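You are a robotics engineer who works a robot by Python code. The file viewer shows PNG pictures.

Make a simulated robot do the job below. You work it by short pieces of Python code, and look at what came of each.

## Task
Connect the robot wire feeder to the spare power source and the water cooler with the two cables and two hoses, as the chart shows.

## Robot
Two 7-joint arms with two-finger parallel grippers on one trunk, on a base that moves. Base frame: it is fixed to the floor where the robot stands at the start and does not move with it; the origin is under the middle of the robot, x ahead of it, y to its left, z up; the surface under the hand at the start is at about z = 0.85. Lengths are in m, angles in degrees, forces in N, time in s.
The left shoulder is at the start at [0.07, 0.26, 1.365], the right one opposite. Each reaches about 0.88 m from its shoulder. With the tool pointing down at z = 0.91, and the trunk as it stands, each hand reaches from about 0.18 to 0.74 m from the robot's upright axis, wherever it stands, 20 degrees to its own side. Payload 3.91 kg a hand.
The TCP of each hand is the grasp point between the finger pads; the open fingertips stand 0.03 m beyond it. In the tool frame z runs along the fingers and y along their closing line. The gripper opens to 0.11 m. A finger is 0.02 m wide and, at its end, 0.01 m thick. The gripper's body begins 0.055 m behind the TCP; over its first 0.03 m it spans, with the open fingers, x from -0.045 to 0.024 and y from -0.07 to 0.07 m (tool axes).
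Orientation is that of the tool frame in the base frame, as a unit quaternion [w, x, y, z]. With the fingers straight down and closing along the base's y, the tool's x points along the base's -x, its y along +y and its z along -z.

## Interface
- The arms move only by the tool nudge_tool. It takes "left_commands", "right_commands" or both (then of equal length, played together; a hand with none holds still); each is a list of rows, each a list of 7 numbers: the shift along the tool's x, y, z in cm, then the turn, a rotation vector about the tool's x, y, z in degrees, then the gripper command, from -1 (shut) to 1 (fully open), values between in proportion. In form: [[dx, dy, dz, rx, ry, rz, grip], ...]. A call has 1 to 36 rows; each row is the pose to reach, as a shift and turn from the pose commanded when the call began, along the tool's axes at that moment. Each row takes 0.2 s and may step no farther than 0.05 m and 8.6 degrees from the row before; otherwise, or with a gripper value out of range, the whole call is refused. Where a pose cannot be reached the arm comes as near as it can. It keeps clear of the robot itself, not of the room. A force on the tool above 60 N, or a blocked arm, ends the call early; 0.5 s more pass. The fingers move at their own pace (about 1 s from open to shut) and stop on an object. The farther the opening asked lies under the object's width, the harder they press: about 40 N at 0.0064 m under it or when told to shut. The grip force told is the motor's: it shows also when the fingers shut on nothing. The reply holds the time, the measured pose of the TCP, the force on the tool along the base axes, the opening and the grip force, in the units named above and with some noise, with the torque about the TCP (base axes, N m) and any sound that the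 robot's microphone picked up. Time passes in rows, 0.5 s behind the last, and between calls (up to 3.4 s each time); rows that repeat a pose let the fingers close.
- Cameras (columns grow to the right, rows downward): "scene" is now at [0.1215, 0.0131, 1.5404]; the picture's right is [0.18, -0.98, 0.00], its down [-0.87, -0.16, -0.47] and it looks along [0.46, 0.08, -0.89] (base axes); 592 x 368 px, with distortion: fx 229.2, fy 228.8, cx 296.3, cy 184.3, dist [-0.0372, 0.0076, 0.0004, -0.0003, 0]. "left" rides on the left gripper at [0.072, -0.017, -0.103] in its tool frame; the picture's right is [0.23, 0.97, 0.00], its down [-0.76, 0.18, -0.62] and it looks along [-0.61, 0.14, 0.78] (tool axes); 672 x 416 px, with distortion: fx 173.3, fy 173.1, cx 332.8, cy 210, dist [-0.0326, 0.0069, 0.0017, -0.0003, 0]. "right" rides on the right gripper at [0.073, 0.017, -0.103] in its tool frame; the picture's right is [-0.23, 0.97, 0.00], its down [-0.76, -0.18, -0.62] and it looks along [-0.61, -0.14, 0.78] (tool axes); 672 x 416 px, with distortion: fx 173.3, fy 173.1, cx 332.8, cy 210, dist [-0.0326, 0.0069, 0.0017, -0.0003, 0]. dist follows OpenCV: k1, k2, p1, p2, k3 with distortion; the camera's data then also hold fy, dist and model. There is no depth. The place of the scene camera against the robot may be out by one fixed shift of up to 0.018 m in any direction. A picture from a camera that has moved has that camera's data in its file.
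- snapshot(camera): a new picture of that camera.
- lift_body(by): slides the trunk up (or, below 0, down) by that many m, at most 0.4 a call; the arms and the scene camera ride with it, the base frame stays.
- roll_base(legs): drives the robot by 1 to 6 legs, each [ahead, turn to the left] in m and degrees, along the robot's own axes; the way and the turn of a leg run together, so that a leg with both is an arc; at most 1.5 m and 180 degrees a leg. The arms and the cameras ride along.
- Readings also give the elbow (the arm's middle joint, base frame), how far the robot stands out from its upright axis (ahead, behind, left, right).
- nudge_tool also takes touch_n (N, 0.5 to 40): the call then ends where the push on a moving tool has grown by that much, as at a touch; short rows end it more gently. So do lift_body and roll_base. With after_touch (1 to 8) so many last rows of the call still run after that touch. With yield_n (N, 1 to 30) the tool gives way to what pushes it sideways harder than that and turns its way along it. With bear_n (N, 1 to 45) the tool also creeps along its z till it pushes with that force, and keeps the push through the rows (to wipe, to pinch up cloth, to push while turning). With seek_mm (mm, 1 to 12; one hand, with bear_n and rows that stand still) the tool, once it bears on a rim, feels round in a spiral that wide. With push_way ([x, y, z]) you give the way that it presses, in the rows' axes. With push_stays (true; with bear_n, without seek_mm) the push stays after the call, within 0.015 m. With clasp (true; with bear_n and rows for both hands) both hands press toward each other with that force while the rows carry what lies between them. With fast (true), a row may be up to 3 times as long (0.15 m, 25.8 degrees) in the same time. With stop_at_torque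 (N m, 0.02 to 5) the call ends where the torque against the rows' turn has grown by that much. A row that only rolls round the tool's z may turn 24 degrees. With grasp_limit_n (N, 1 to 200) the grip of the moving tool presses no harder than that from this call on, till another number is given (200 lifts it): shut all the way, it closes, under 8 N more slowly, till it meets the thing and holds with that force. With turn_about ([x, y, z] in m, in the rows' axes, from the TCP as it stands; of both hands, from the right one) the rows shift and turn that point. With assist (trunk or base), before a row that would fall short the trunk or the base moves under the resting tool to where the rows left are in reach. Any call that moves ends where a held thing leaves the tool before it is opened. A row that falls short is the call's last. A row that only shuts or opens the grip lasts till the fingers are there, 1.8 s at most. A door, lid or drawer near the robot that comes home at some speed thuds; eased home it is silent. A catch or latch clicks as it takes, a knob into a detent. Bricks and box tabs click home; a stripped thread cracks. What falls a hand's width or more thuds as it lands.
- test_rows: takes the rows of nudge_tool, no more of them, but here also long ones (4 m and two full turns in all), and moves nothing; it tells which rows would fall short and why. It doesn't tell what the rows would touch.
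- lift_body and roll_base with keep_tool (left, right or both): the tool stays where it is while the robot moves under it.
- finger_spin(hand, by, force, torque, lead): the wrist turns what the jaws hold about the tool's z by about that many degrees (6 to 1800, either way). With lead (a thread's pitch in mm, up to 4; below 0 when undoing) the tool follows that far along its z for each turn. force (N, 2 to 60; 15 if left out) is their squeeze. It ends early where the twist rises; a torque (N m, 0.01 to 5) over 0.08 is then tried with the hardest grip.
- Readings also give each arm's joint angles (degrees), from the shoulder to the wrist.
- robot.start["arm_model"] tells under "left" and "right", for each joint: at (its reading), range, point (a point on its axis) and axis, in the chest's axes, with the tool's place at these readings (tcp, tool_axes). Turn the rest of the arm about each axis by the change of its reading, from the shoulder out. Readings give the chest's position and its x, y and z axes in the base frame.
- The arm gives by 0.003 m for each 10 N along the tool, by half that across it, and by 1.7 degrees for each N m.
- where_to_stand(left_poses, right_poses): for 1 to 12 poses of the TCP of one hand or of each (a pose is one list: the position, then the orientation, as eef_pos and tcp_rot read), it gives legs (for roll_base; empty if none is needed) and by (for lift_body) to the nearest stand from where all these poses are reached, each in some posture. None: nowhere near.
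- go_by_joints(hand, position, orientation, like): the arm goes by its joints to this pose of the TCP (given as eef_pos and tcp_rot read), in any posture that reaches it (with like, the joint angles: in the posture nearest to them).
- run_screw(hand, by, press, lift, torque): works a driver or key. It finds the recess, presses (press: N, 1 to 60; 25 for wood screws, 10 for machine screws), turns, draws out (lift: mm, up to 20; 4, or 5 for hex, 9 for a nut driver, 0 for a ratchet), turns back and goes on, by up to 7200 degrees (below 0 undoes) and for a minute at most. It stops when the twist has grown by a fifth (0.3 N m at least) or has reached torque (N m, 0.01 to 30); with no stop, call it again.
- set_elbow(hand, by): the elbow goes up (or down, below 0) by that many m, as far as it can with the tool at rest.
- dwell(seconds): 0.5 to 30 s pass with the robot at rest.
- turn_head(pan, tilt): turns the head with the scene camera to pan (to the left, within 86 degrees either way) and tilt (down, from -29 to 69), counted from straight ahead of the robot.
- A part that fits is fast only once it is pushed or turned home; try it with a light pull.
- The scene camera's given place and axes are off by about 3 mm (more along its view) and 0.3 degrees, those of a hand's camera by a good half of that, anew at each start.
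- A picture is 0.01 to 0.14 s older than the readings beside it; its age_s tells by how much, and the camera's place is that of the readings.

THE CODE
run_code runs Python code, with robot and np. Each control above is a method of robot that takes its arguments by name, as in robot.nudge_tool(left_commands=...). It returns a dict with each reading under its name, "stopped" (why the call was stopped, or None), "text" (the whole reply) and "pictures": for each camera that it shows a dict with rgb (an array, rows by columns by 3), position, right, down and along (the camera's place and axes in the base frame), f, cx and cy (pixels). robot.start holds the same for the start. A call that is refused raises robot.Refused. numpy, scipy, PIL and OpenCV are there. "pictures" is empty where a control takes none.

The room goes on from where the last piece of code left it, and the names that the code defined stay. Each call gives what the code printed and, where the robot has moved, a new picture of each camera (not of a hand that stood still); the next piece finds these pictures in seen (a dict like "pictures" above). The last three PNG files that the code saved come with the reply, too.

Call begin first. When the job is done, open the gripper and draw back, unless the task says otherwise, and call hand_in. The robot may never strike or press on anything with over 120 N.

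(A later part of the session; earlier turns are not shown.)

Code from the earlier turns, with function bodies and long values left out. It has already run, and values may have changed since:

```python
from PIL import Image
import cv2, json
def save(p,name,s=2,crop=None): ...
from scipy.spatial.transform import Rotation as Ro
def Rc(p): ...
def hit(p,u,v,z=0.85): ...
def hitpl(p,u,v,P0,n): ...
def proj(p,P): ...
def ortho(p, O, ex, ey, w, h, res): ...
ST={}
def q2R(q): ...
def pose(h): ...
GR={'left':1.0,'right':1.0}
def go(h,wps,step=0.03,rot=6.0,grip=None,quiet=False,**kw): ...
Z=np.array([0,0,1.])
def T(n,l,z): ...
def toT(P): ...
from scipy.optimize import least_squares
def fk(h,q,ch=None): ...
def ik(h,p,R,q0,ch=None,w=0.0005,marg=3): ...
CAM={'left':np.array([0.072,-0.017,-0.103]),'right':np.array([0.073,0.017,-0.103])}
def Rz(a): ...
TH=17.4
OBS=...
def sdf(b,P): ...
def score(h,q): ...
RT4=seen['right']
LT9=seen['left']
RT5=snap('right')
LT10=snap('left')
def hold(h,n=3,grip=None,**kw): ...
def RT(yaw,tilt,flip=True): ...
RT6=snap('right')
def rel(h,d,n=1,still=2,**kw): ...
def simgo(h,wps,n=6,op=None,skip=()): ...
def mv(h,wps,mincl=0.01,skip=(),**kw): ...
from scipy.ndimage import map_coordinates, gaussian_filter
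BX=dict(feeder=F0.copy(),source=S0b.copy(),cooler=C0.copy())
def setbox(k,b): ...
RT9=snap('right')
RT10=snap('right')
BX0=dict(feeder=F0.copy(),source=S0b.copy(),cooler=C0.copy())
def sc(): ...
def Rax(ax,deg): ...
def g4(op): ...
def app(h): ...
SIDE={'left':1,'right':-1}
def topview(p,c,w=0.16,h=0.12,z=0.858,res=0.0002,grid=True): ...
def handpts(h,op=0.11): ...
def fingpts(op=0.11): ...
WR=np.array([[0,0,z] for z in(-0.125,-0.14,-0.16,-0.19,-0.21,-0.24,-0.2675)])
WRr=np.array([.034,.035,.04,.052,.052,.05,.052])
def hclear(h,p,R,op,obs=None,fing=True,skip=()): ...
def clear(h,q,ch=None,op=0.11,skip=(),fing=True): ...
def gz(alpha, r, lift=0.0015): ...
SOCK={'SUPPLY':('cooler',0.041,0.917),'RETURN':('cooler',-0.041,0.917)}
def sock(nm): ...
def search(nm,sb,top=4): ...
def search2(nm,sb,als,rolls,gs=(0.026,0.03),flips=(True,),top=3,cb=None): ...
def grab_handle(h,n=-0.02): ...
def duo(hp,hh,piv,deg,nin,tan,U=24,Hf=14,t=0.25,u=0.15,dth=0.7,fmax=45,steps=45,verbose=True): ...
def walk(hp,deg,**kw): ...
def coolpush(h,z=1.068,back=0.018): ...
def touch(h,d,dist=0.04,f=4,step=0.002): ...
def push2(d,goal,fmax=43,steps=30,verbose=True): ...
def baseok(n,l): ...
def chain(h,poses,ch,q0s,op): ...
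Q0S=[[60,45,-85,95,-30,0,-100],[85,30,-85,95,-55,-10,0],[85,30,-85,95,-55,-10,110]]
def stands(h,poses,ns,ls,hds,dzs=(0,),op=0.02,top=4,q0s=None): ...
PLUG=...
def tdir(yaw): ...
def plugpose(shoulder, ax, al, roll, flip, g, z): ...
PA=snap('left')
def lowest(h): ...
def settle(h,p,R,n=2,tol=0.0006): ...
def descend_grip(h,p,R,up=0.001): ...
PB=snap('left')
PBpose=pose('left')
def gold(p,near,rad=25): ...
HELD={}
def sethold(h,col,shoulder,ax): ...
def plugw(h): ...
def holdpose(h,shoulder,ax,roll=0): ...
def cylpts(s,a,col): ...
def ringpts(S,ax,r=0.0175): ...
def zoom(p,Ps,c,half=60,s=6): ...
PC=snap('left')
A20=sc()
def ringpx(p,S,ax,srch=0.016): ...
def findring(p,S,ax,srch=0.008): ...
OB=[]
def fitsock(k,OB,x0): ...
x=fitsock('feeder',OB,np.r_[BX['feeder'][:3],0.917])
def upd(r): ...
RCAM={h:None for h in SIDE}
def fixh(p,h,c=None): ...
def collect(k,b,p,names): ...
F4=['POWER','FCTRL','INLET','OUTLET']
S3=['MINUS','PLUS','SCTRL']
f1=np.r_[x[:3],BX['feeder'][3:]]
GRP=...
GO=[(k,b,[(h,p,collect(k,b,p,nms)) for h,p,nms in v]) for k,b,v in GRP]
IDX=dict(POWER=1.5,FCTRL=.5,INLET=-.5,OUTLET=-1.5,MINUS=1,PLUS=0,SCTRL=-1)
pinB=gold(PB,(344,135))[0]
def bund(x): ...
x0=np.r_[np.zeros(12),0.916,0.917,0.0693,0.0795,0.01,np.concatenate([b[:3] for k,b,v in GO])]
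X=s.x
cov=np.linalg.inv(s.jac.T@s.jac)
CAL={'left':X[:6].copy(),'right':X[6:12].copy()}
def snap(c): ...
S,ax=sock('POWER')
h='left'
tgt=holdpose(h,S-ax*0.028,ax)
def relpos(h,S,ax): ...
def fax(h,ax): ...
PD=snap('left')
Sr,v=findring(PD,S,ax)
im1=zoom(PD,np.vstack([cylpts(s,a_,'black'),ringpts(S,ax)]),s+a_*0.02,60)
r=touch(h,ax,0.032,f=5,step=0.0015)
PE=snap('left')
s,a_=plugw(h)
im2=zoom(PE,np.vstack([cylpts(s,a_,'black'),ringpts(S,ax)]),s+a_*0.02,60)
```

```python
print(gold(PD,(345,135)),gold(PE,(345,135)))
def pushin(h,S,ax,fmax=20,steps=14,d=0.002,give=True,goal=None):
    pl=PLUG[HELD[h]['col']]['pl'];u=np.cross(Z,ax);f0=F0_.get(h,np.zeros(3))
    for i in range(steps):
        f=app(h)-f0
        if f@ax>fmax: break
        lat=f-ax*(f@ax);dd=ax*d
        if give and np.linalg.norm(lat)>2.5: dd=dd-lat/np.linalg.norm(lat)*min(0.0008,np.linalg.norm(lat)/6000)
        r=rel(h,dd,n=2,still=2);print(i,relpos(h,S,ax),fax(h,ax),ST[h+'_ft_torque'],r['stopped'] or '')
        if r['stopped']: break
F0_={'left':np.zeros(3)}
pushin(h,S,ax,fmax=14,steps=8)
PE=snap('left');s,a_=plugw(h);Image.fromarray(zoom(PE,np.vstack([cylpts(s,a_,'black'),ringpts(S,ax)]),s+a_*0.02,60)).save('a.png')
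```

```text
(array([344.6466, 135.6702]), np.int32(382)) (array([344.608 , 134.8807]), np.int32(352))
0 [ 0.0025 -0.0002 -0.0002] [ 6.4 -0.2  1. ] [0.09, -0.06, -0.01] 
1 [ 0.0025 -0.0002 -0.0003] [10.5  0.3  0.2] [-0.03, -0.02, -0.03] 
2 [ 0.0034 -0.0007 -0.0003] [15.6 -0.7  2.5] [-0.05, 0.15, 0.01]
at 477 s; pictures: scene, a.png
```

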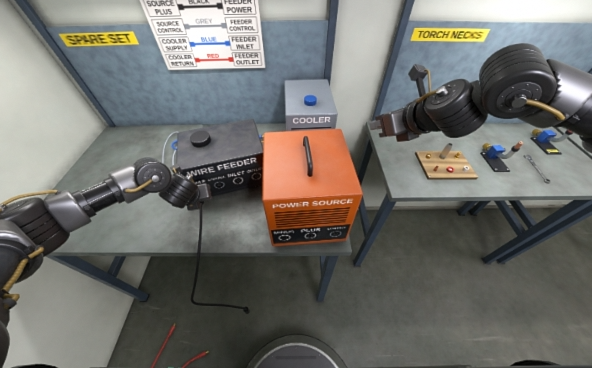

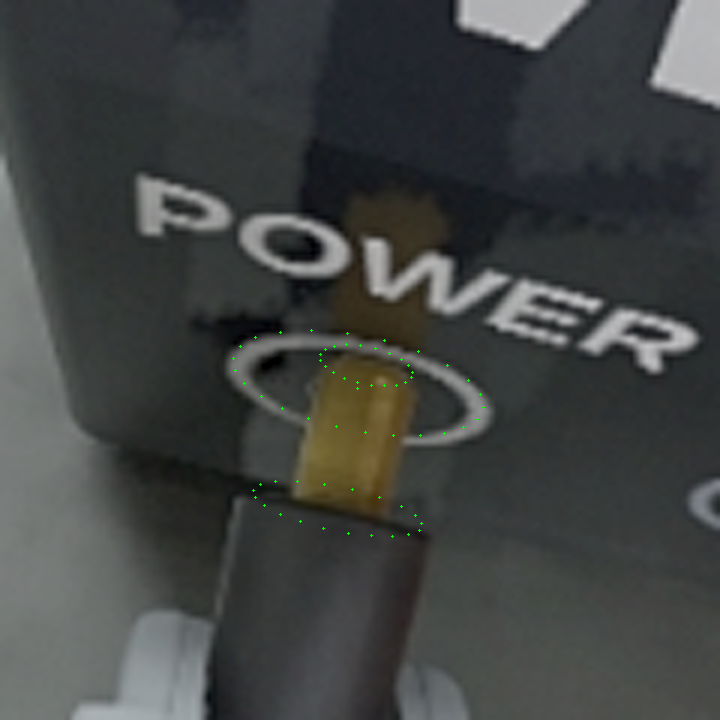

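```python
r=rel(h,-ax*0.012,n=4);print(relpos(h,S,ax),fax(h,ax))
def campose(h,campos,look,up=Z):
    # tool pose that puts the camera at campos with 'look' in the clear upper part of the picture
    d=np.array(look)-np.array(campos);d/=np.linalg.norm(d)
    e=np.array([-np.sin(0.25),0,np.cos(0.25)])
    e=np.array([-np.sin(0.22),-np.sign(CAM[h][1])*0.1,np.cos(0.22)]);e/=np.linalg.norm(e)
    x=np.array([1.,0,0]);x=x-e*(x@e);x/=np.linalg.norm(x);A=np.c_[e,x,np.cross(e,x)]
    u=up-d*(up@d);u/=np.linalg.norm(u);B=np.c_[d,u,np.cross(d,u)];R=B@A.T
    return np.array(campos)-R@CAM[h],R
ob=campose('right',T(0.215,-0.43,0.99),S);print(toT(ob[0]),toT(ob[1][:,2]),hclear('right',*ob,0.11))
print(simgo('right',[(T(0.22,-0.74,1.2),RT(40,65)),(T(0.13,-0.50,1.0),ob[1]),ob],op=0.0))
```

```text
[-0.0032 -0.0008 -0.0017] [-0.4  0.3  1.1]
[ 0.2815 -0.3501  0.9163] [ 0.7564  0.654  -0.0066] [(0.012, 'hand-source'), (0.021, 'hand-table'), (0.027, 'wrist-source')]
((0.002, 'hand-source'), 1, np.float64(0.177), array([  31.,   -8.,  -98.,   54.,   46.,   -5., -136.]))
at 478 s; pictures: scene, left
```

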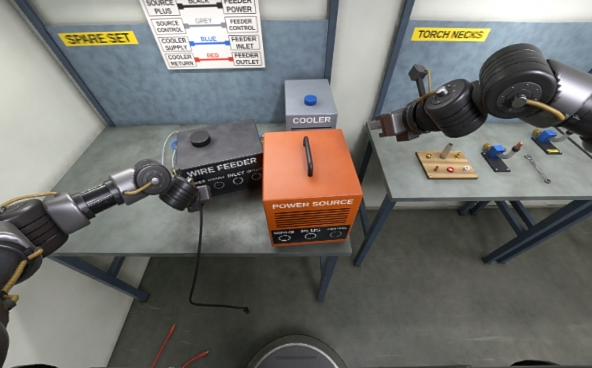

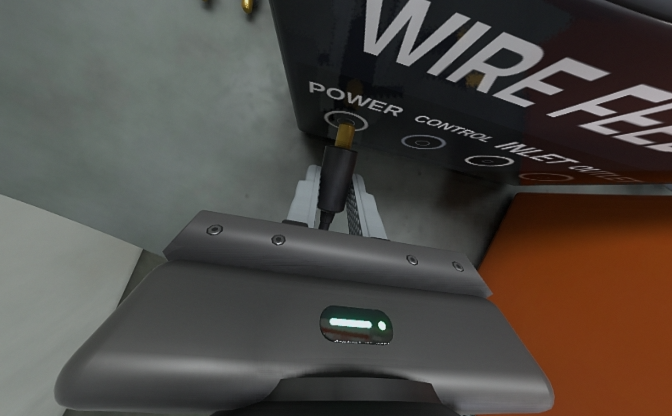

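```python
def campic(h,p,R):
    Rw=R@RCAM[h];d=dict(robot.start['pictures'][h]);d['position']=p+R@CAM[h];d['right'],d['down'],d['along']=Rw.T;return d
def armcloud(h,q=None,op=None):
    q=np.array(ST[h+'_joint angles']) if q is None else q;p,R,J=fk(h,q);op=ST[h+'_opening'] if op is None else op
    segs=[(J[2],J[3],.06),(J[3],J[4],.05),(J[4],J[5],.052)]
    P=[a+(b-a)*np.linspace(0,1,7)[:,None] for a,b,r in segs]+[WR@R.T+p,handpts(h,op)[::3]@R.T+p,fingpts(op)@R.T+p]
    r=np.concatenate([np.repeat([s[2] for s in segs],7),WRr,np.full(len(P[-2])+len(P[-1]),0.004)]);return np.vstack(P),r
def armdist(A,B):
    return float((np.linalg.norm(A[0][:,None]-B[0][None],axis=2)-A[1][:,None]-B[1][None]).min())
def observer(h,look,axis,n=400,box=((0.15,0.42),(-0.5,-0.3),(0.92,1.1)),yaws=(0,80),tilts=(45,95),top=3,seed=0,mincl=0.025,q0=None):
    rs=np.random.RandomState(seed);o='left' if h=='right' else 'right';OC=armcloud(o);c=[]
    for i in range(n*6):
        p=T(*[rs.uniform(*b) for b in box]);R=RT(rs.uniform(*yaws),rs.uniform(*tilts))
        cp_=campic(h,p,R);u,v=proj(cp_,look)[0]
        if not(40<u<630 and 20<v<150): continue
        d=cp_['position']-look;L=np.linalg.norm(d)
        line=look+d*np.linspace(0.12,1,14)[:,None]
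        if min(sdf(OBS[k],line).min() for k in('feeder','source','cooler'))<0.003: continue
        if (np.linalg.norm(line[:,None]-OC[0][None],axis=2)-OC[1]).min()<0.008: continue
        if hclear(h,p,R,0.0)[0][0]<mincl: continue
        d/=L;c.append((L/np.sqrt(1-d[2]**2)/(0.4+np.sqrt(1-(d@axis)**2)),p,R,L))
    c.sort(key=lambda x:x[0]);out=[]
    for v,p,R,L in c[:40]:
        q,e=ik(h,p,R,np.array(Q0S[0] if q0 is None else q0,float),marg=1)
        if e>0.01 or score(h,q)<8 or clear(h,q,None,0.0)[0][0]<mincl: continue
        ad=armdist(armcloud(h,q,0.0),OC)
        if ad<0.05: continue
        out.append((p,R,q));print(toT(p),toT(R[:,2]),'L',round(L,3),'armdist',round(ad,3),q.round())
        if len(out)>=top: break
    return out
obs_=observer('right',S,ax)
```

```text
[ 0.1689 -0.4889  0.9853] [ 0.2302  0.8688 -0.4384] L 0.476 armdist 0.205 [  45.   29.  -89.  114.  -10.  -22. -130.]
[ 0.1703 -0.4844  0.9868] [ 0.4717  0.8625 -0.1834] L 0.498 armdist 0.197 [  30.   28.  -87.  111.   16.  -17. -149.]
[ 0.1707 -0.4889  1.0426] [ 0.2605  0.9007 -0.3477] L 0.506 armdist 0.182 [  45.   31.  -85.  120.  -10.  -24. -128.]
at 478 s; pictures: none, as the robot has not moved
```

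```python
def extra(r):
    ex=[l for l in r['text'].split('\n') if not l.startswith(('left_','right_','time_s','trunk','robot x','stands','chest','head pan','left joints','right joints','stops so','heard'))]
    if ex: print(ex)
def seek(h,ax,f=12,mm=5,n=6):
    R=pose(h)[1];w=R.T@ax
    r=upd(robot.nudge_tool(**{h+'_commands':[[0,0,0,0,0,0,float(GR[h])]]*n},bear_n=f,seek_mm=mm,push_way=list(map(float,w))));extra(r);return r
tgt=holdpose(h,S-ax*0.023-Z*0.004,ax);go(h,[tgt],step=0.003,quiet=True);settle(h,*tgt)
r=touch(h,ax,0.024,f=4,step=0.0015);print('tip',relpos(h,S,ax),fax(h,ax))
PE=snap('left');s,a_=plugw(h);im1=zoom(PE,None,s+a_*0.02,45,8)
if relpos(h,S,ax)[0]<0.006:
    r=seek(h,ax);print('tip',relpos(h,S,ax),fax(h,ax))
PE=snap('left');s,a_=plugw(h);Image.fromarray(np.hstack([im1,zoom(PE,None,s+a_*0.02,45,8)])).save('a.png')
```

```text
left touch [ 0.3911 -0.2101  0.9062] went 0.005
tip [ 0.0029  0.0009 -0.0056] [ 1.4 -0.2  0.5]
['the left tool went since the first touch: [0.0056, 0.0021, -0.0064]', 'stopped in row 6 (left hand): it sank and bears again, or is held from two sides; the commanded pose is now the measured one']
tip [ 0.0084 -0.0004 -0.0131] [ 3.   0.4 -0.7]
at 490 s; pictures: scene, left, a.png
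```

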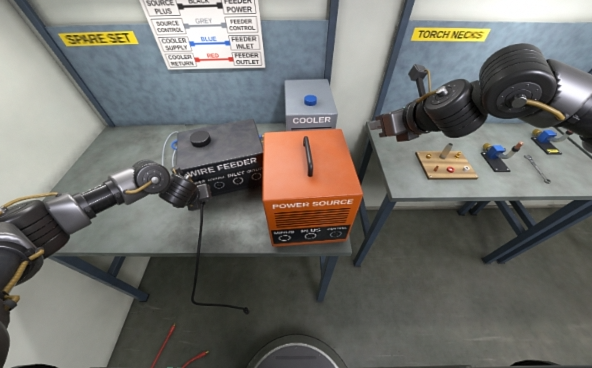

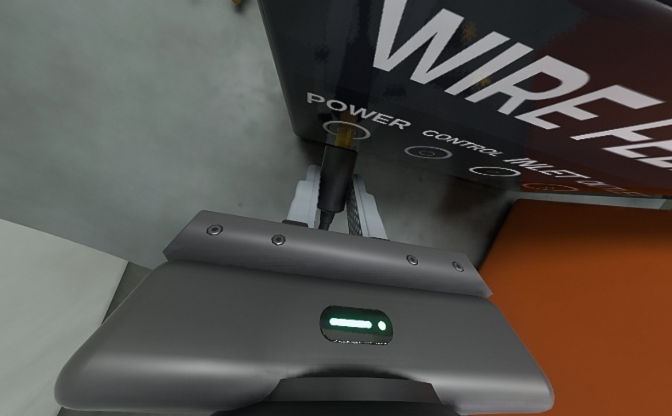

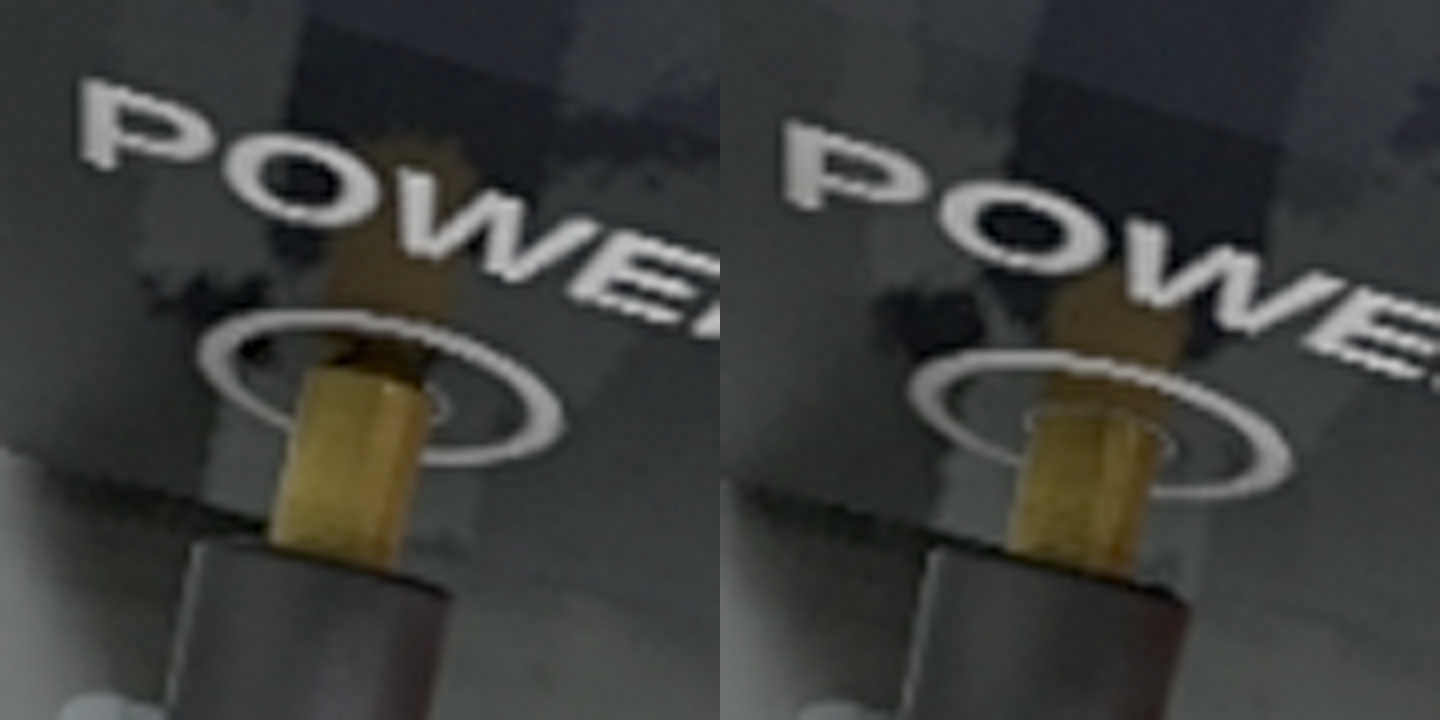

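```python
def repitch(h,deg,g):
    # the plug has turned in the fingers about the grip point, tip toward the camera side by deg
    H=HELD[h];c=H['s']-H['a']*g;Q=Rax([0,1,0],deg*np.sign(H['a'][0]));H['a']=Q@H['a'];H['s']=c+H['a']*g
    print('alpha',round(np.degrees(np.arctan2(H['a'][2],abs(H['a'][0]))),1))
repitch(h,14,0.031);print(relpos(h,S,ax),toT(plugw(h)[1]))
u=np.cross(Z,ax)
def turn_about(h,P,rv,d=np.zeros(3),n=3,still=1,**kw):
    p,R=pose(h);rows=[]
    for i in range(1,n+1):
        Q=Ro.from_rotvec(np.radians(rv)*i/n).as_matrix();pp=P+Q@(p-P)+d*i/n
        rows.append([*map(float,R.T@(pp-p)*100),*map(float,R.T@rv*i/n),float(GR[h])])
    return upd(robot.nudge_tool(**{h+'_commands':rows+[rows[-1]]*still},**kw))
for i in range(6):
    f=fax(h,ax);d=ax*(0.0015 if f[0]<7 else 0)-Z*np.clip(f[2]/6000,-0.001,0.001)-u*np.clip(f[1]/6000,-0.001,0.001)
    r=turn_about(h,S,u*2.2,d,still=2);print(relpos(h,S,ax),fax(h,ax),ST[h+'_ft_torque'],toT(plugw(h)[1]).round(3))
PE=snap('left');s,a_=plugw(h);Image.fromarray(zoom(PE,None,s,60,6)).save('a.png')
```

```text
alpha 17.6
[ 0.0072 -0.     -0.0007] [0.9359 0.2771 0.2173]
[ 0.0069 -0.0016 -0.0007] [ 8.   0.2 -0.3] [0.06, -0.05, -0.02] [0.944 0.28  0.176]
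[ 0.0068 -0.0016 -0.0013] [ 6.7 -2.3 -0.6] [0.08, -0.06, 0.05] [0.949 0.284 0.139]
[ 0.0088 -0.0007 -0.001 ] [ 8.6 -0.1 -0. ] [0.07, -0.03, -0.03] [0.954 0.284 0.101]
[ 0.0077 -0.0004 -0.0013] [6.4 1.4 0.5] [0.05, -0.07, -0.07] [0.956 0.287 0.065]
[ 0.0107 -0.0014 -0.0029] [ 5.4 -0.1 -1.4] [0.12, -0.13, -0.02] [0.96  0.278 0.024]
[ 0.0116 -0.0018 -0.0025] [ 7.4  0.3 -0.3] [0.08, -0.12, -0.05] [ 0.958  0.286 -0.015]
at 497 s; pictures: scene, left, a.png
```

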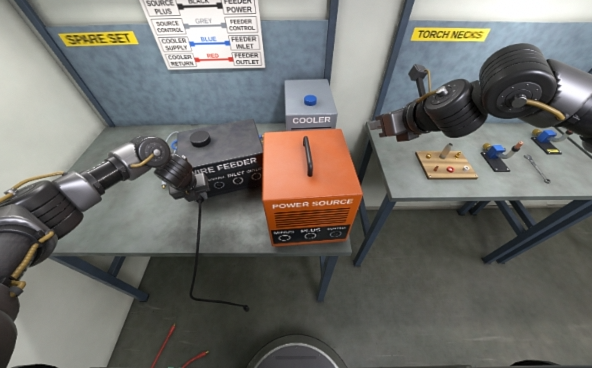

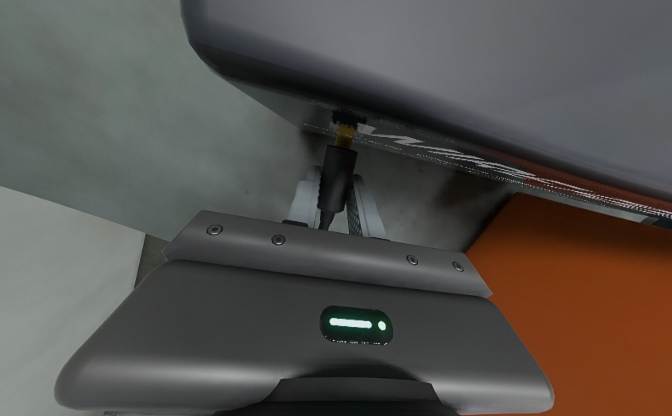

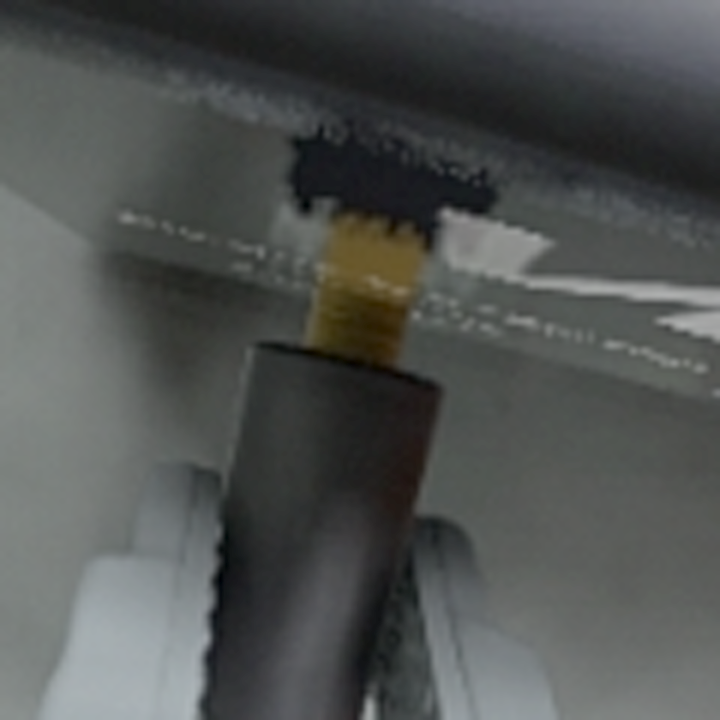

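```python
pushin(h,S,ax,fmax=21,steps=14,d=0.002)
PE=snap('left');s,a_=plugw(h);Image.fromarray(zoom(PE,None,s,60,6)).save('a.png')
```

```text
0 [ 0.0122 -0.0007 -0.0018] [ 8.7 -0.5  0.4] [0.05, -0.07, 0.01] 
1 [ 0.0123 -0.0008 -0.0018] [12.8 -1.7 -1.6] [0.09, -0.13, 0.02] 
2 [ 0.0123 -0.0009 -0.0019] [17.5 -0.9 -1.7] [0.06, -0.05, 0.02] 
3 [ 0.0125 -0.0008 -0.0018] [24.  -1.6 -1.5] [0.03, 0.03, 0.05]
at 501 s; pictures: scene, a.png
```

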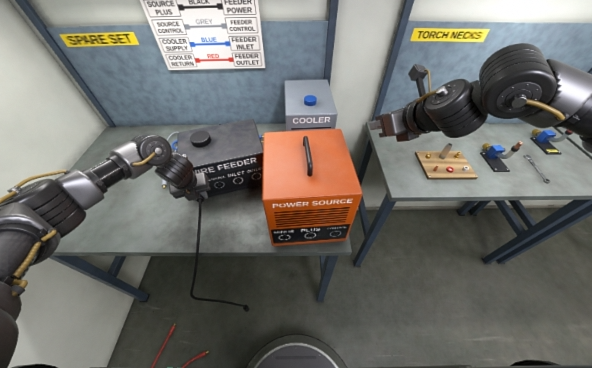

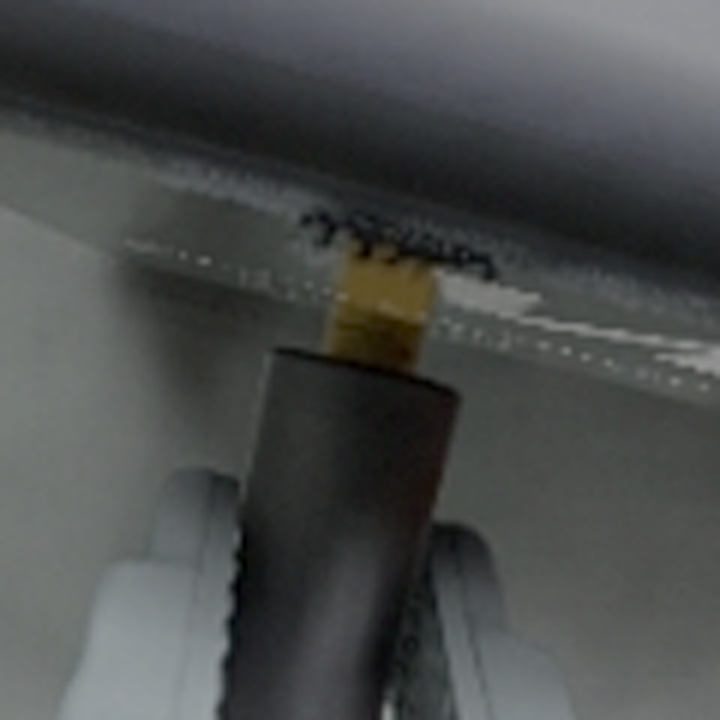

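```python
def wrench(h,P):
    f=np.array(ST[h+'_wrist_force']);t=np.array(ST[h+'_ft_torque']);return f,t+np.cross(pose(h)[0]-P,f)
def comply(h,S,ax,ft=14,steps=10,goal=0.0195,kr=2.0,stopn=4,W0=None):
    u=np.cross(Z,ax);best_=-1;same=0
    for i in range(steps):
        f,M=wrench(h,S)
        if W0 is not None: f=f-W0[0];M=M-W0[1]
        fa=-f@ax;lat=f-ax*(f@ax);Ml=M-ax*(M@ax)
        d=ax*np.clip((ft-fa)/2500,-0.004,0.0025)+np.clip(lat/5000,-0.001,0.001)*(np.linalg.norm(lat)>1.2)
        rv=Ml*kr;rv*=min(1,1.2/(np.linalg.norm(rv)+1e-9))
        r=turn_about(h,S,rv,d,n=2,still=3);f,M=wrench(h,S);rp=relpos(h,S,ax)
        print(i,rp,'F',fax(h,ax),'M(u,z)',round(M@u,2),round(M[2],2),'pitch',round(np.degrees(plugw(h)[1][2]),1),r['stopped'] or '')
        if r['stopped']: break
        same=same+1 if (rp[0]<best_+0.0004 and fa>ft-3) else 0;best_=max(best_,rp[0])
        if same>=stopn: break
comply(h,S,ax,14,10)
```

```text
0 [ 0.0127 -0.0009 -0.0017] F [12.6 -1.5 -0.7] M(u,z) -0.24 -0.05 pitch -0.4 
1 [ 0.0124 -0.0014 -0.0031] F [12.5  0.3  0.8] M(u,z) -0.23 0.01 pitch -0.3 
2 [ 0.0125 -0.0013 -0.0031] F [12.4  1.   0.8] M(u,z) -0.25 -0.01 pitch 0.3 
3 [ 0.0137 -0.0008 -0.0022] F [14.   0.9  0.4] M(u,z) -0.2 0.08 pitch 0.7 
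4 [ 0.0144 -0.0009 -0.0015] F [12.5  0.  -0.9] M(u,z) -0.2 -0.03 pitch 1.6 
5 [ 0.0146 -0.0008 -0.0016] F [12.3  0.3 -0.8] M(u,z) -0.21 -0.02 pitch 1.8 
6 [ 0.0155 -0.0005 -0.0024] F [14.5  0.5 -1.6] M(u,z) -0.15 0.02 pitch 2.1 
7 [ 0.0156 -0.0006 -0.0024] F [14.1 -0.1 -0.4] M(u,z) -0.19 -0.04 pitch 1.9 
8 [ 0.0158 -0.0004 -0.0022] F [12.6  0.6  1.1] M(u,z) -0.15 -0.03 pitch 2.8 
9 [ 0.0157 -0.0004 -0.0022] F [14.4 -0.5  0.4] M(u,z) -0.12 -0.0 pitch 2.8
at 512 s; pictures: scene, left
```

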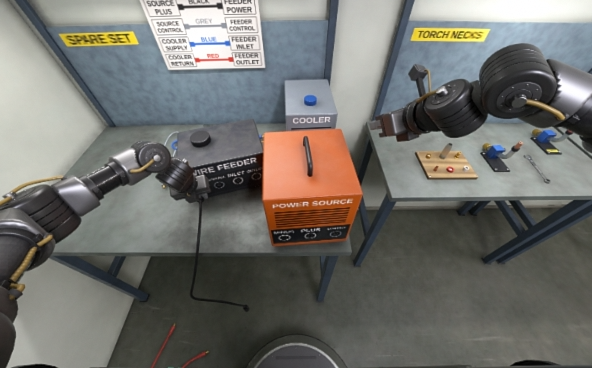

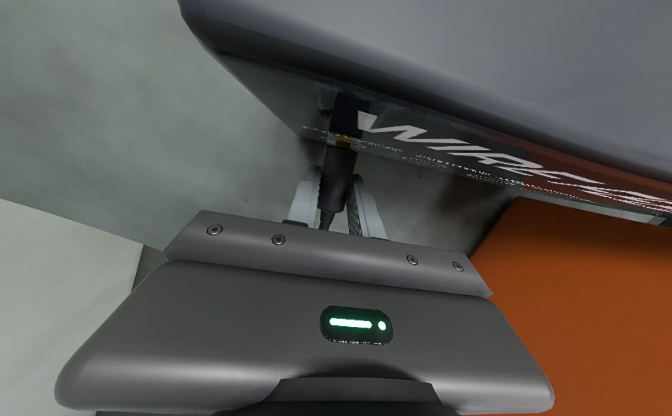

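```python
comply(h,S,ax,15,12,kr=5,stopn=5)
PE=snap('left');s,a_=plugw(h);Image.fromarray(zoom(PE,None,s,60,6)).save('a.png')
```

```text
0 [ 0.0153 -0.0024 -0.0028] F [14.7  0.  -0.4] M(u,z) -0.2 -0.0 pitch 3.6 
1 [ 0.0165 -0.0011 -0.0013] F [15.   0.2 -0.2] M(u,z) -0.14 -0.02 pitch 4.5 
2 [ 0.0166 -0.0011 -0.0013] F [14.4 -0.2  0.4] M(u,z) -0.08 0.03 pitch 5.1 
3 [ 0.0158 -0.0008 -0.0018] F [13.9 -1.   0.2] M(u,z) -0.07 -0.08 pitch 5.4 
4 [ 0.0158 -0.0008 -0.0017] F [14.3 -0.9 -1.5] M(u,z) 0.11 -0.05 pitch 5.7 
5 [ 0.016  -0.0013 -0.0021] F [15.3 -0.1 -0.3] M(u,z) -0.06 0.04 pitch 5.2 
6 [ 0.016  -0.0014 -0.0022] F [13.7 -0.2  0.4] M(u,z) 0.0 -0.02 pitch 5.6
at 519 s; pictures: scene, a.png
```

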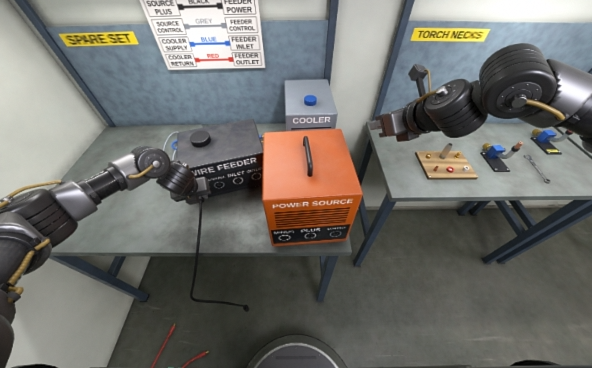

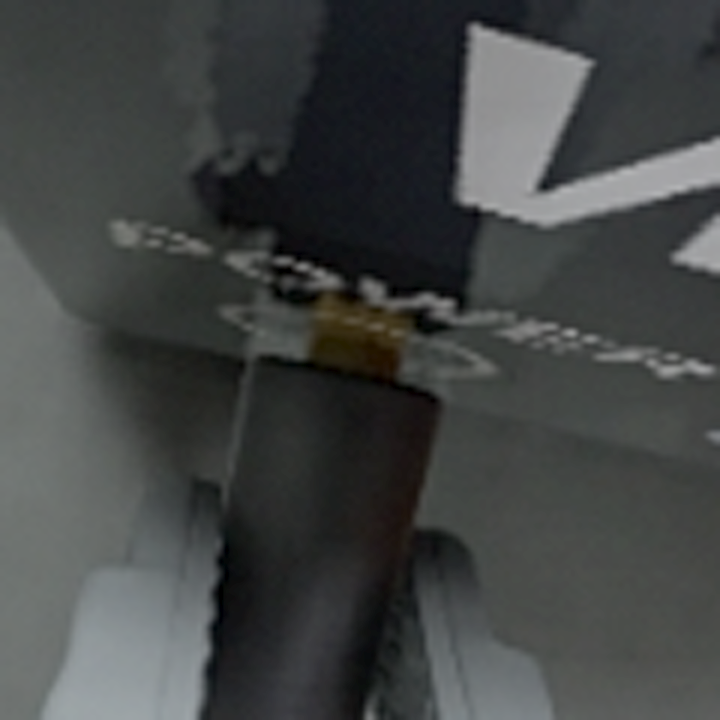

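```python
repitch(h,-5.5,0.031)
comply(h,S,ax,27,12,kr=2,stopn=3)
PE=snap('left');s,a_=plugw(h);Image.fromarray(zoom(PE,None,s,60,6)).save('a.png')
```

```text
alpha 23.1
0 [ 0.0163 -0.0016 -0.0071] F [20.4 -0.3  1.1] M(u,z) -0.06 0.04 pitch -0.2 
  >> heard: snap
1 [ 0.019  -0.     -0.0073] F [19.  -0.2  0.5] M(u,z) 0.01 0.04 pitch -0.2 
2 [ 0.019  -0.0001 -0.0073] F [22.  -0.9 -0.8] M(u,z) 0.07 0.06 pitch -0.2 
3 [ 0.0191 -0.0001 -0.0073] F [27.6 -0.5 -0.8] M(u,z) 0.06 0.05 pitch -0.4 
4 [ 0.0191 -0.0002 -0.0073] F [26.4 -0.9 -0.6] M(u,z) 0.07 0.05 pitch -0.5 
5 [ 0.0205 -0.0024 -0.0067] F [27.2  0.2  1.6] M(u,z) 0.02 0.02 pitch -0.7 
6 [ 0.0204 -0.0023 -0.0068] F [27.5 -0.2 -1.1] M(u,z) 0.14 0.01 pitch -0.7 
7 [ 0.0205 -0.0022 -0.0069] F [27.5  0.3 -0.1] M(u,z) -0.01 -0.03 pitch -0.9 
8 [ 0.0205 -0.0023 -0.0067] F [25.  -0.7 -0.1] M(u,z) 0.02 -0.02 pitch -0.8
at 529 s; pictures: scene, left, a.png
```

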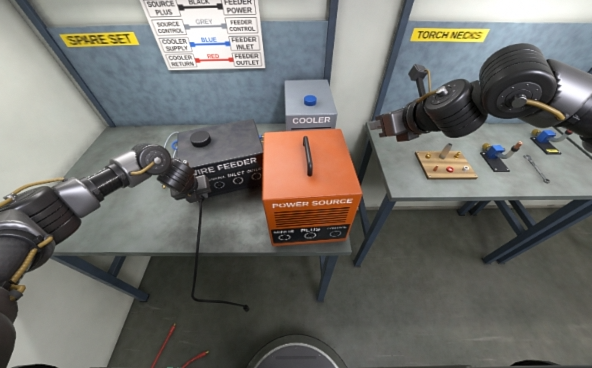

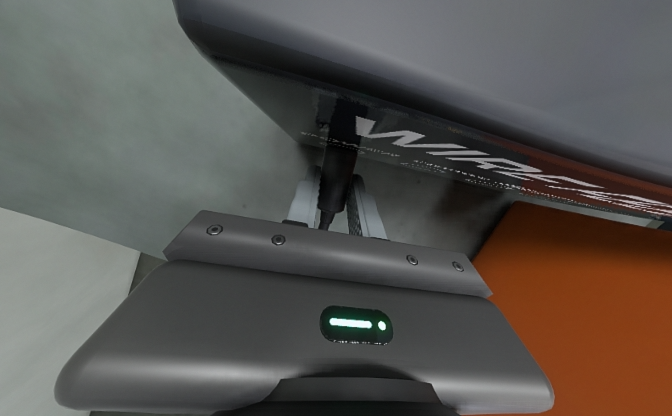

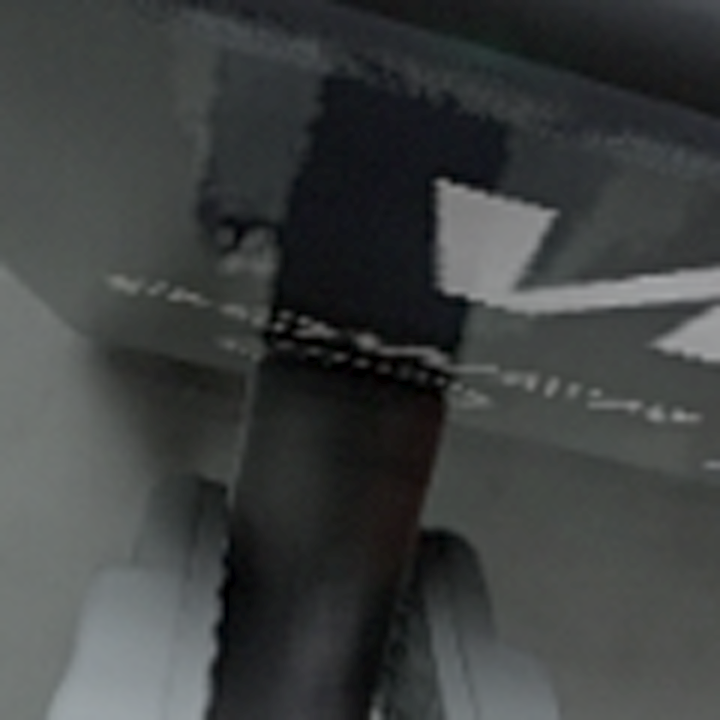

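```python
def tug(h,ax,f=6):
    p0=pose(h)[0]
    for i in range(14):
        fa=app(h)@ax
        if fa<-f or (pose(h)[0]-p0)@ax<-0.004: break
        rel(h,-ax*float(np.clip((fa+f+1)/2500,0.001,0.004)),n=2,still=2)
    print('tug',fax(h,ax),'moved',round((pose(h)[0]-p0)@ax,4));ok=(app(h)@ax<-f+1) and (pose(h)[0]-p0)@ax>-0.003
    rel(h,ax*float(-(app(h)@ax)/2500),n=2,still=1);return ok
PF=snap('left');PFpose=pose('left')
print(tug(h,ax))
def letgo(h,w=0.012,back=0.05):
    hold(h,4,grip=g4(ST[h+'_opening']+w));p,R=pose(h);r=go(h,[(p-R[:,2]*back,R)],step=0.01,quiet=True,touch_n=6)
letgo(h);PG=snap('left')
R=RT(10,80);r=mv('left',[(T(0.30,-0.27,0.99),RT(12,55)),(T(0.36,-0.30,0.915),R)],grip=g4(0.06))
PH=snap('left');save(PH,'a.png',3,(100,0,560,260))
for nm in F4[1:3]:
    S_,ax_=sock(nm);print(nm,toT(findring(PH,S_,ax_)[0]-S_),findring.r)
```

```text
tug [-9.2  2.1  2.4] moved -0.0022
True
sim ((0.03, 'hand-table'), 0, np.float64(0.0), array([  72.,   10., -146.,   87.,  -46.,  -95.,   16.]))
left [ 0.3585 -0.3006  0.9124] F [ 0.7278 -0.0185  0.7   ] J [71.8, 10.1, -146.8, 87.1, -43.5, -95.6, 13.5]
FCTRL [-0.0001  0.0003 -0.0008] 0.01684043893951052
INLET [ 0.0002 -0.0005 -0.001 ] 0.016862384284797652
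at 541 s; pictures: scene, right, left, a.png
```

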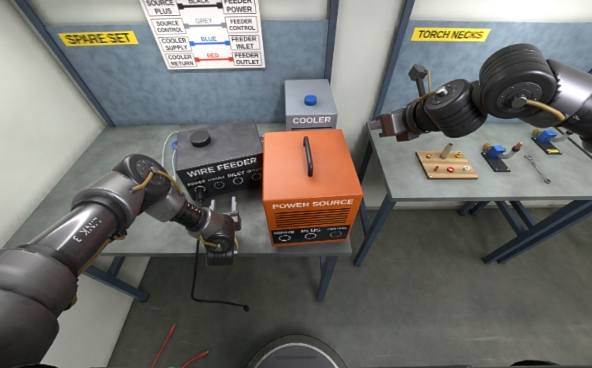

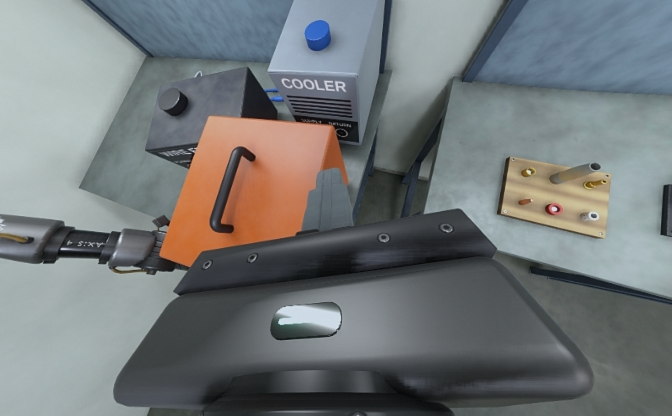

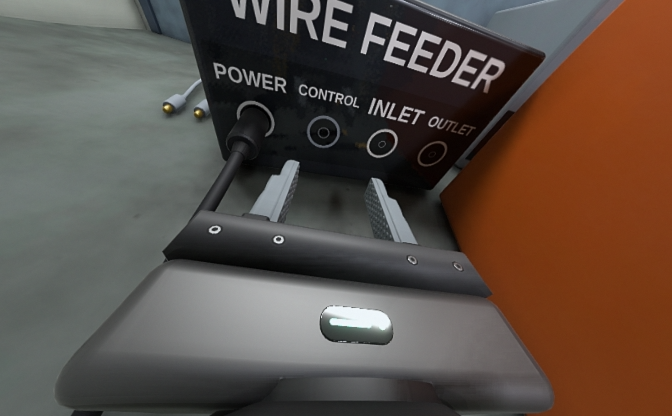

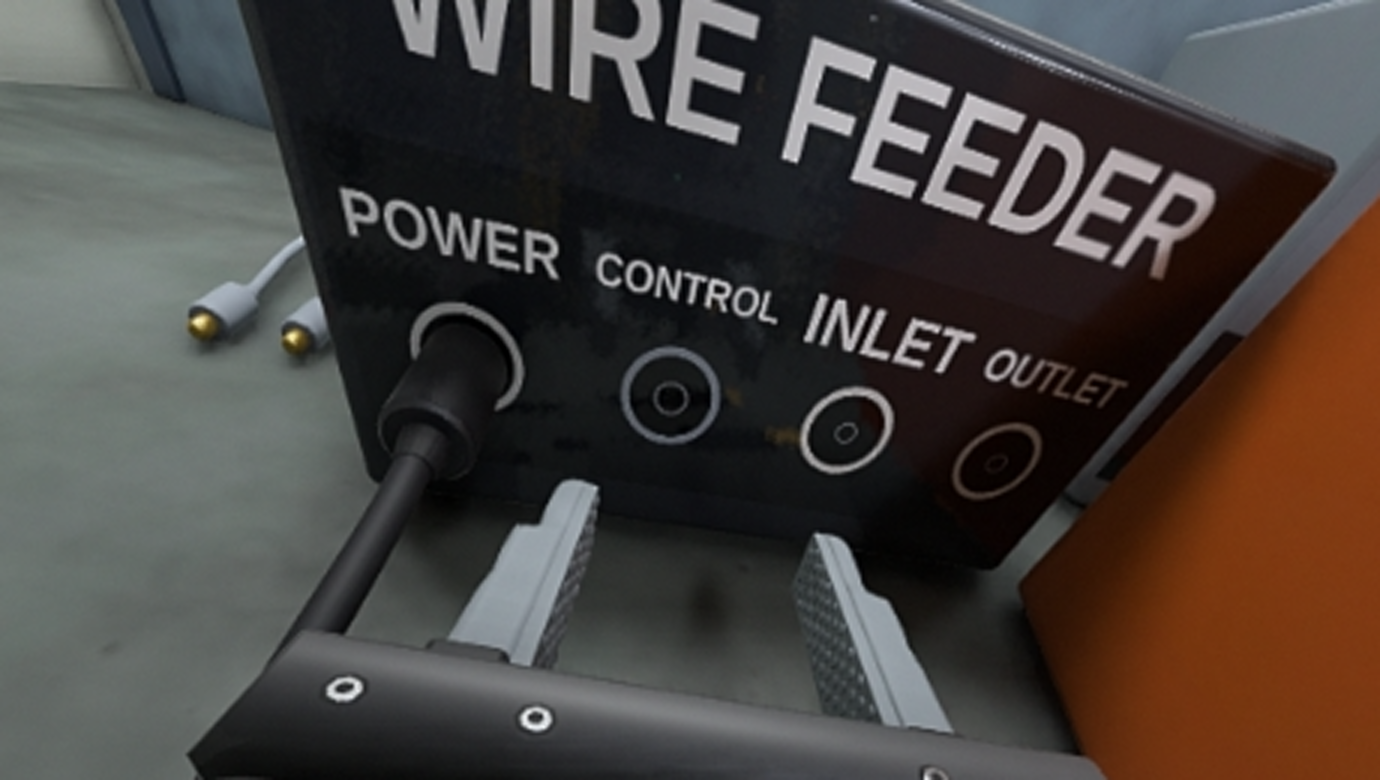

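```python
r=mv('left',[(T(0.30,-0.27,0.99),RT(12,55)),(T(0.25,-0.20,1.05),RT(-20,40))])
robot.turn_head(pan=35,tilt=55);A21=sc();PI=snap('left')
Image.fromarray(topview(A21,(-0.05,0.0),w=1.1,h=0.9,z=0.005,res=0.001,grid=False)).save('a.png')
save(A21,'b.png',3)
```

```text
sim ((0.045, 'hand-table'), 0, np.float64(0.0), array([ 108.,   64., -146.,  130.,  -13.,  -36.,  -73.]))
left [ 0.2499 -0.1988  1.0523] F [ 0.1139  0.6979 -0.7   ] J [102.2, 67.6, -135.8, 130.1, -19.7, -36.3, -72.4]
at 546 s; pictures: scene, left, a.png, b.png
```

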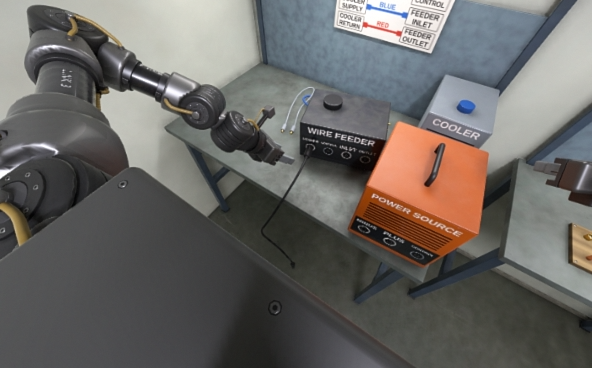

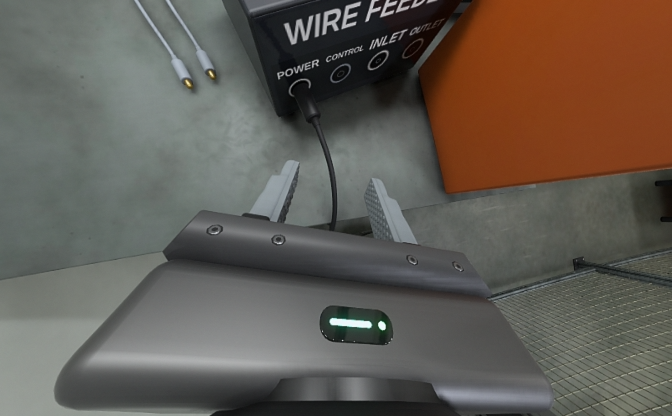

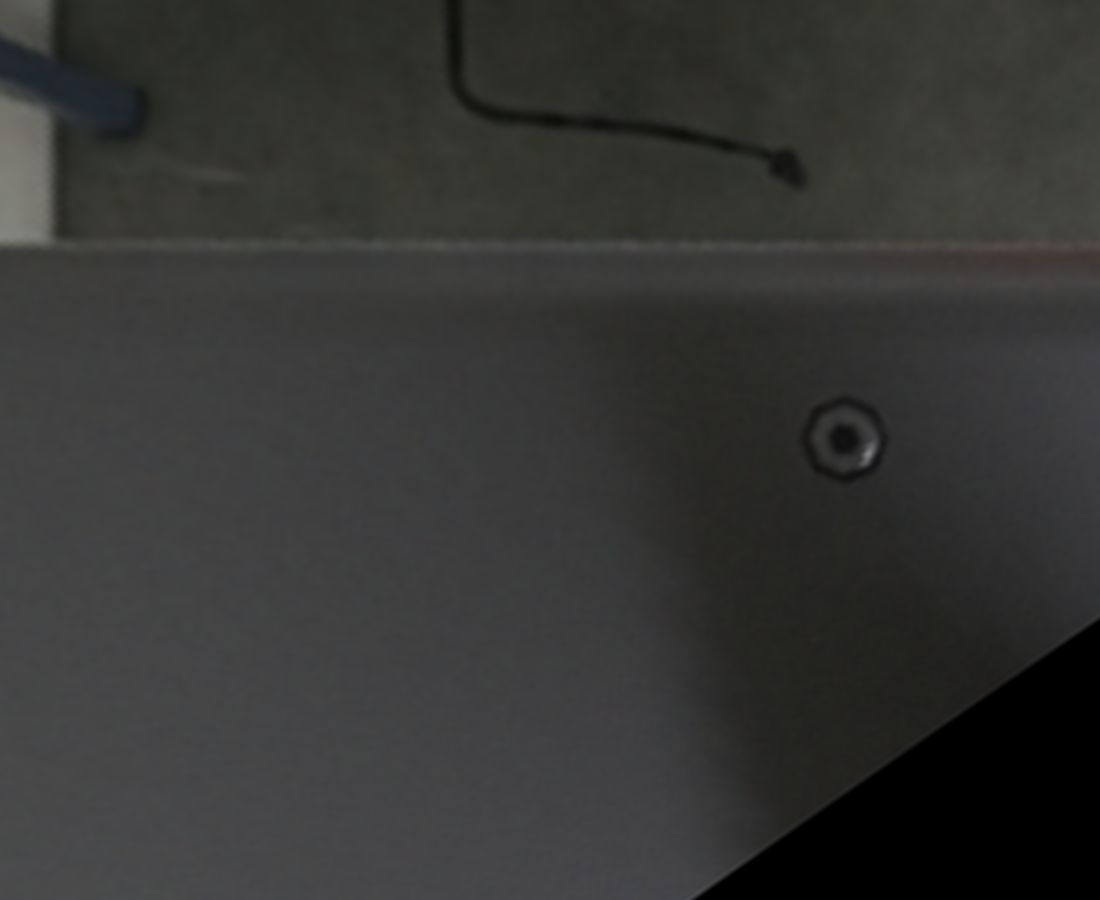

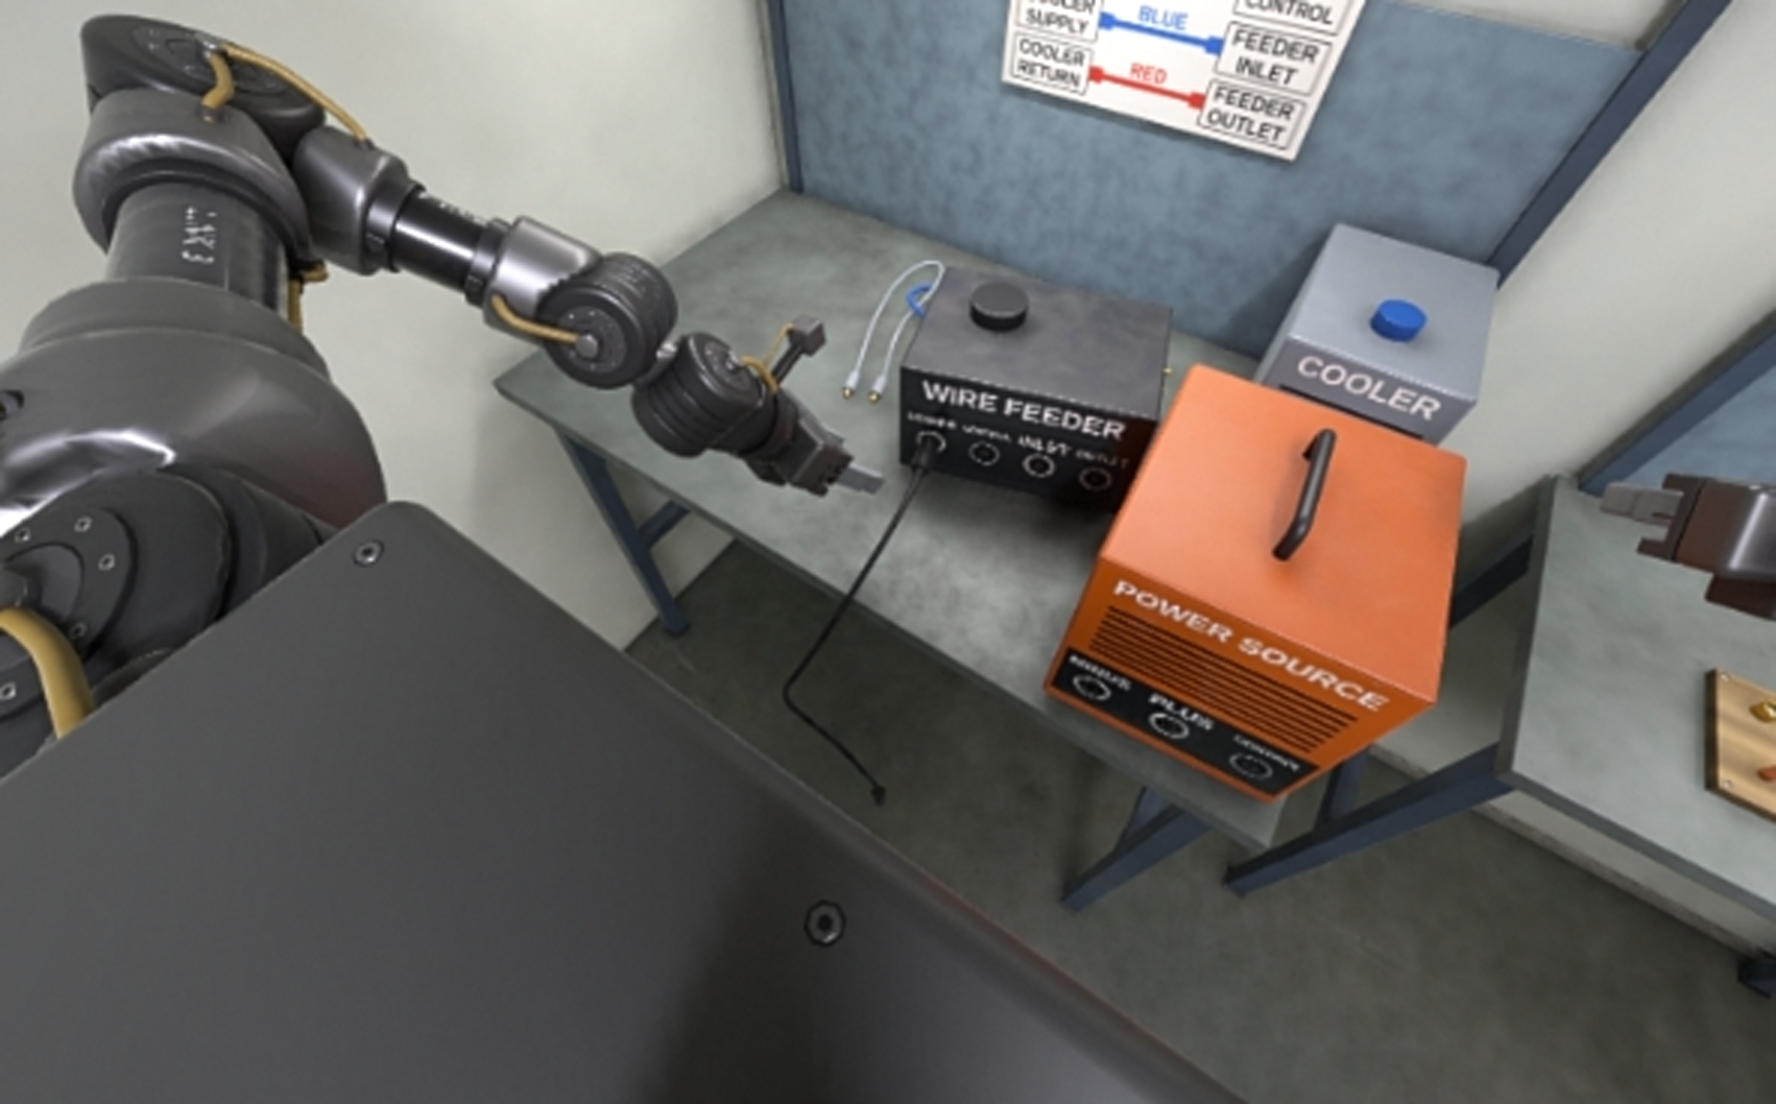

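```python
robot.turn_head(pan=0,tilt=69);A22=sc()
Image.fromarray(topview(A22,(-0.05,-0.1),w=1.2,h=0.9,z=0.005,res=0.001,grid=False)).save('a.png')
def colmask(p,col):
    hsv=cv2.cvtColor(p['rgb'],cv2.COLOR_RGB2HSV).astype(int);H,S_,V=hsv[...,0],hsv[...,1],hsv[...,2]
    if col=='red': return ((H<5)|(H>172))&(S_>110)&(V>45)
    if col=='blue': return (H>103)&(H<120)&(S_>125)&(V>60)
m=colmask(A22,'red');m[:150]=0;vv,uu=np.where(m);P=np.array([toT(hit(A22,u_,v_,0.005)) for u_,v_ in zip(uu,vv)]);print(P.min(0),P.max(0))
```

```text
Traceback (most recent call last):
  File "code91", line 8, in <module>
    m=colmask(A22,'red');m[:150]=0;vv,uu=np.where(m);P=np.array([toT(hit(A22,u_,v_,0.005)) for u_,v_ in zip(uu,vv)]);print(P.min(0),P.max(0))
                                                                                                                           ~~~~~^^^
ValueError: zero-size array to reduction operation minimum which has no identity
at 547 s; pictures: scene, a.png
```

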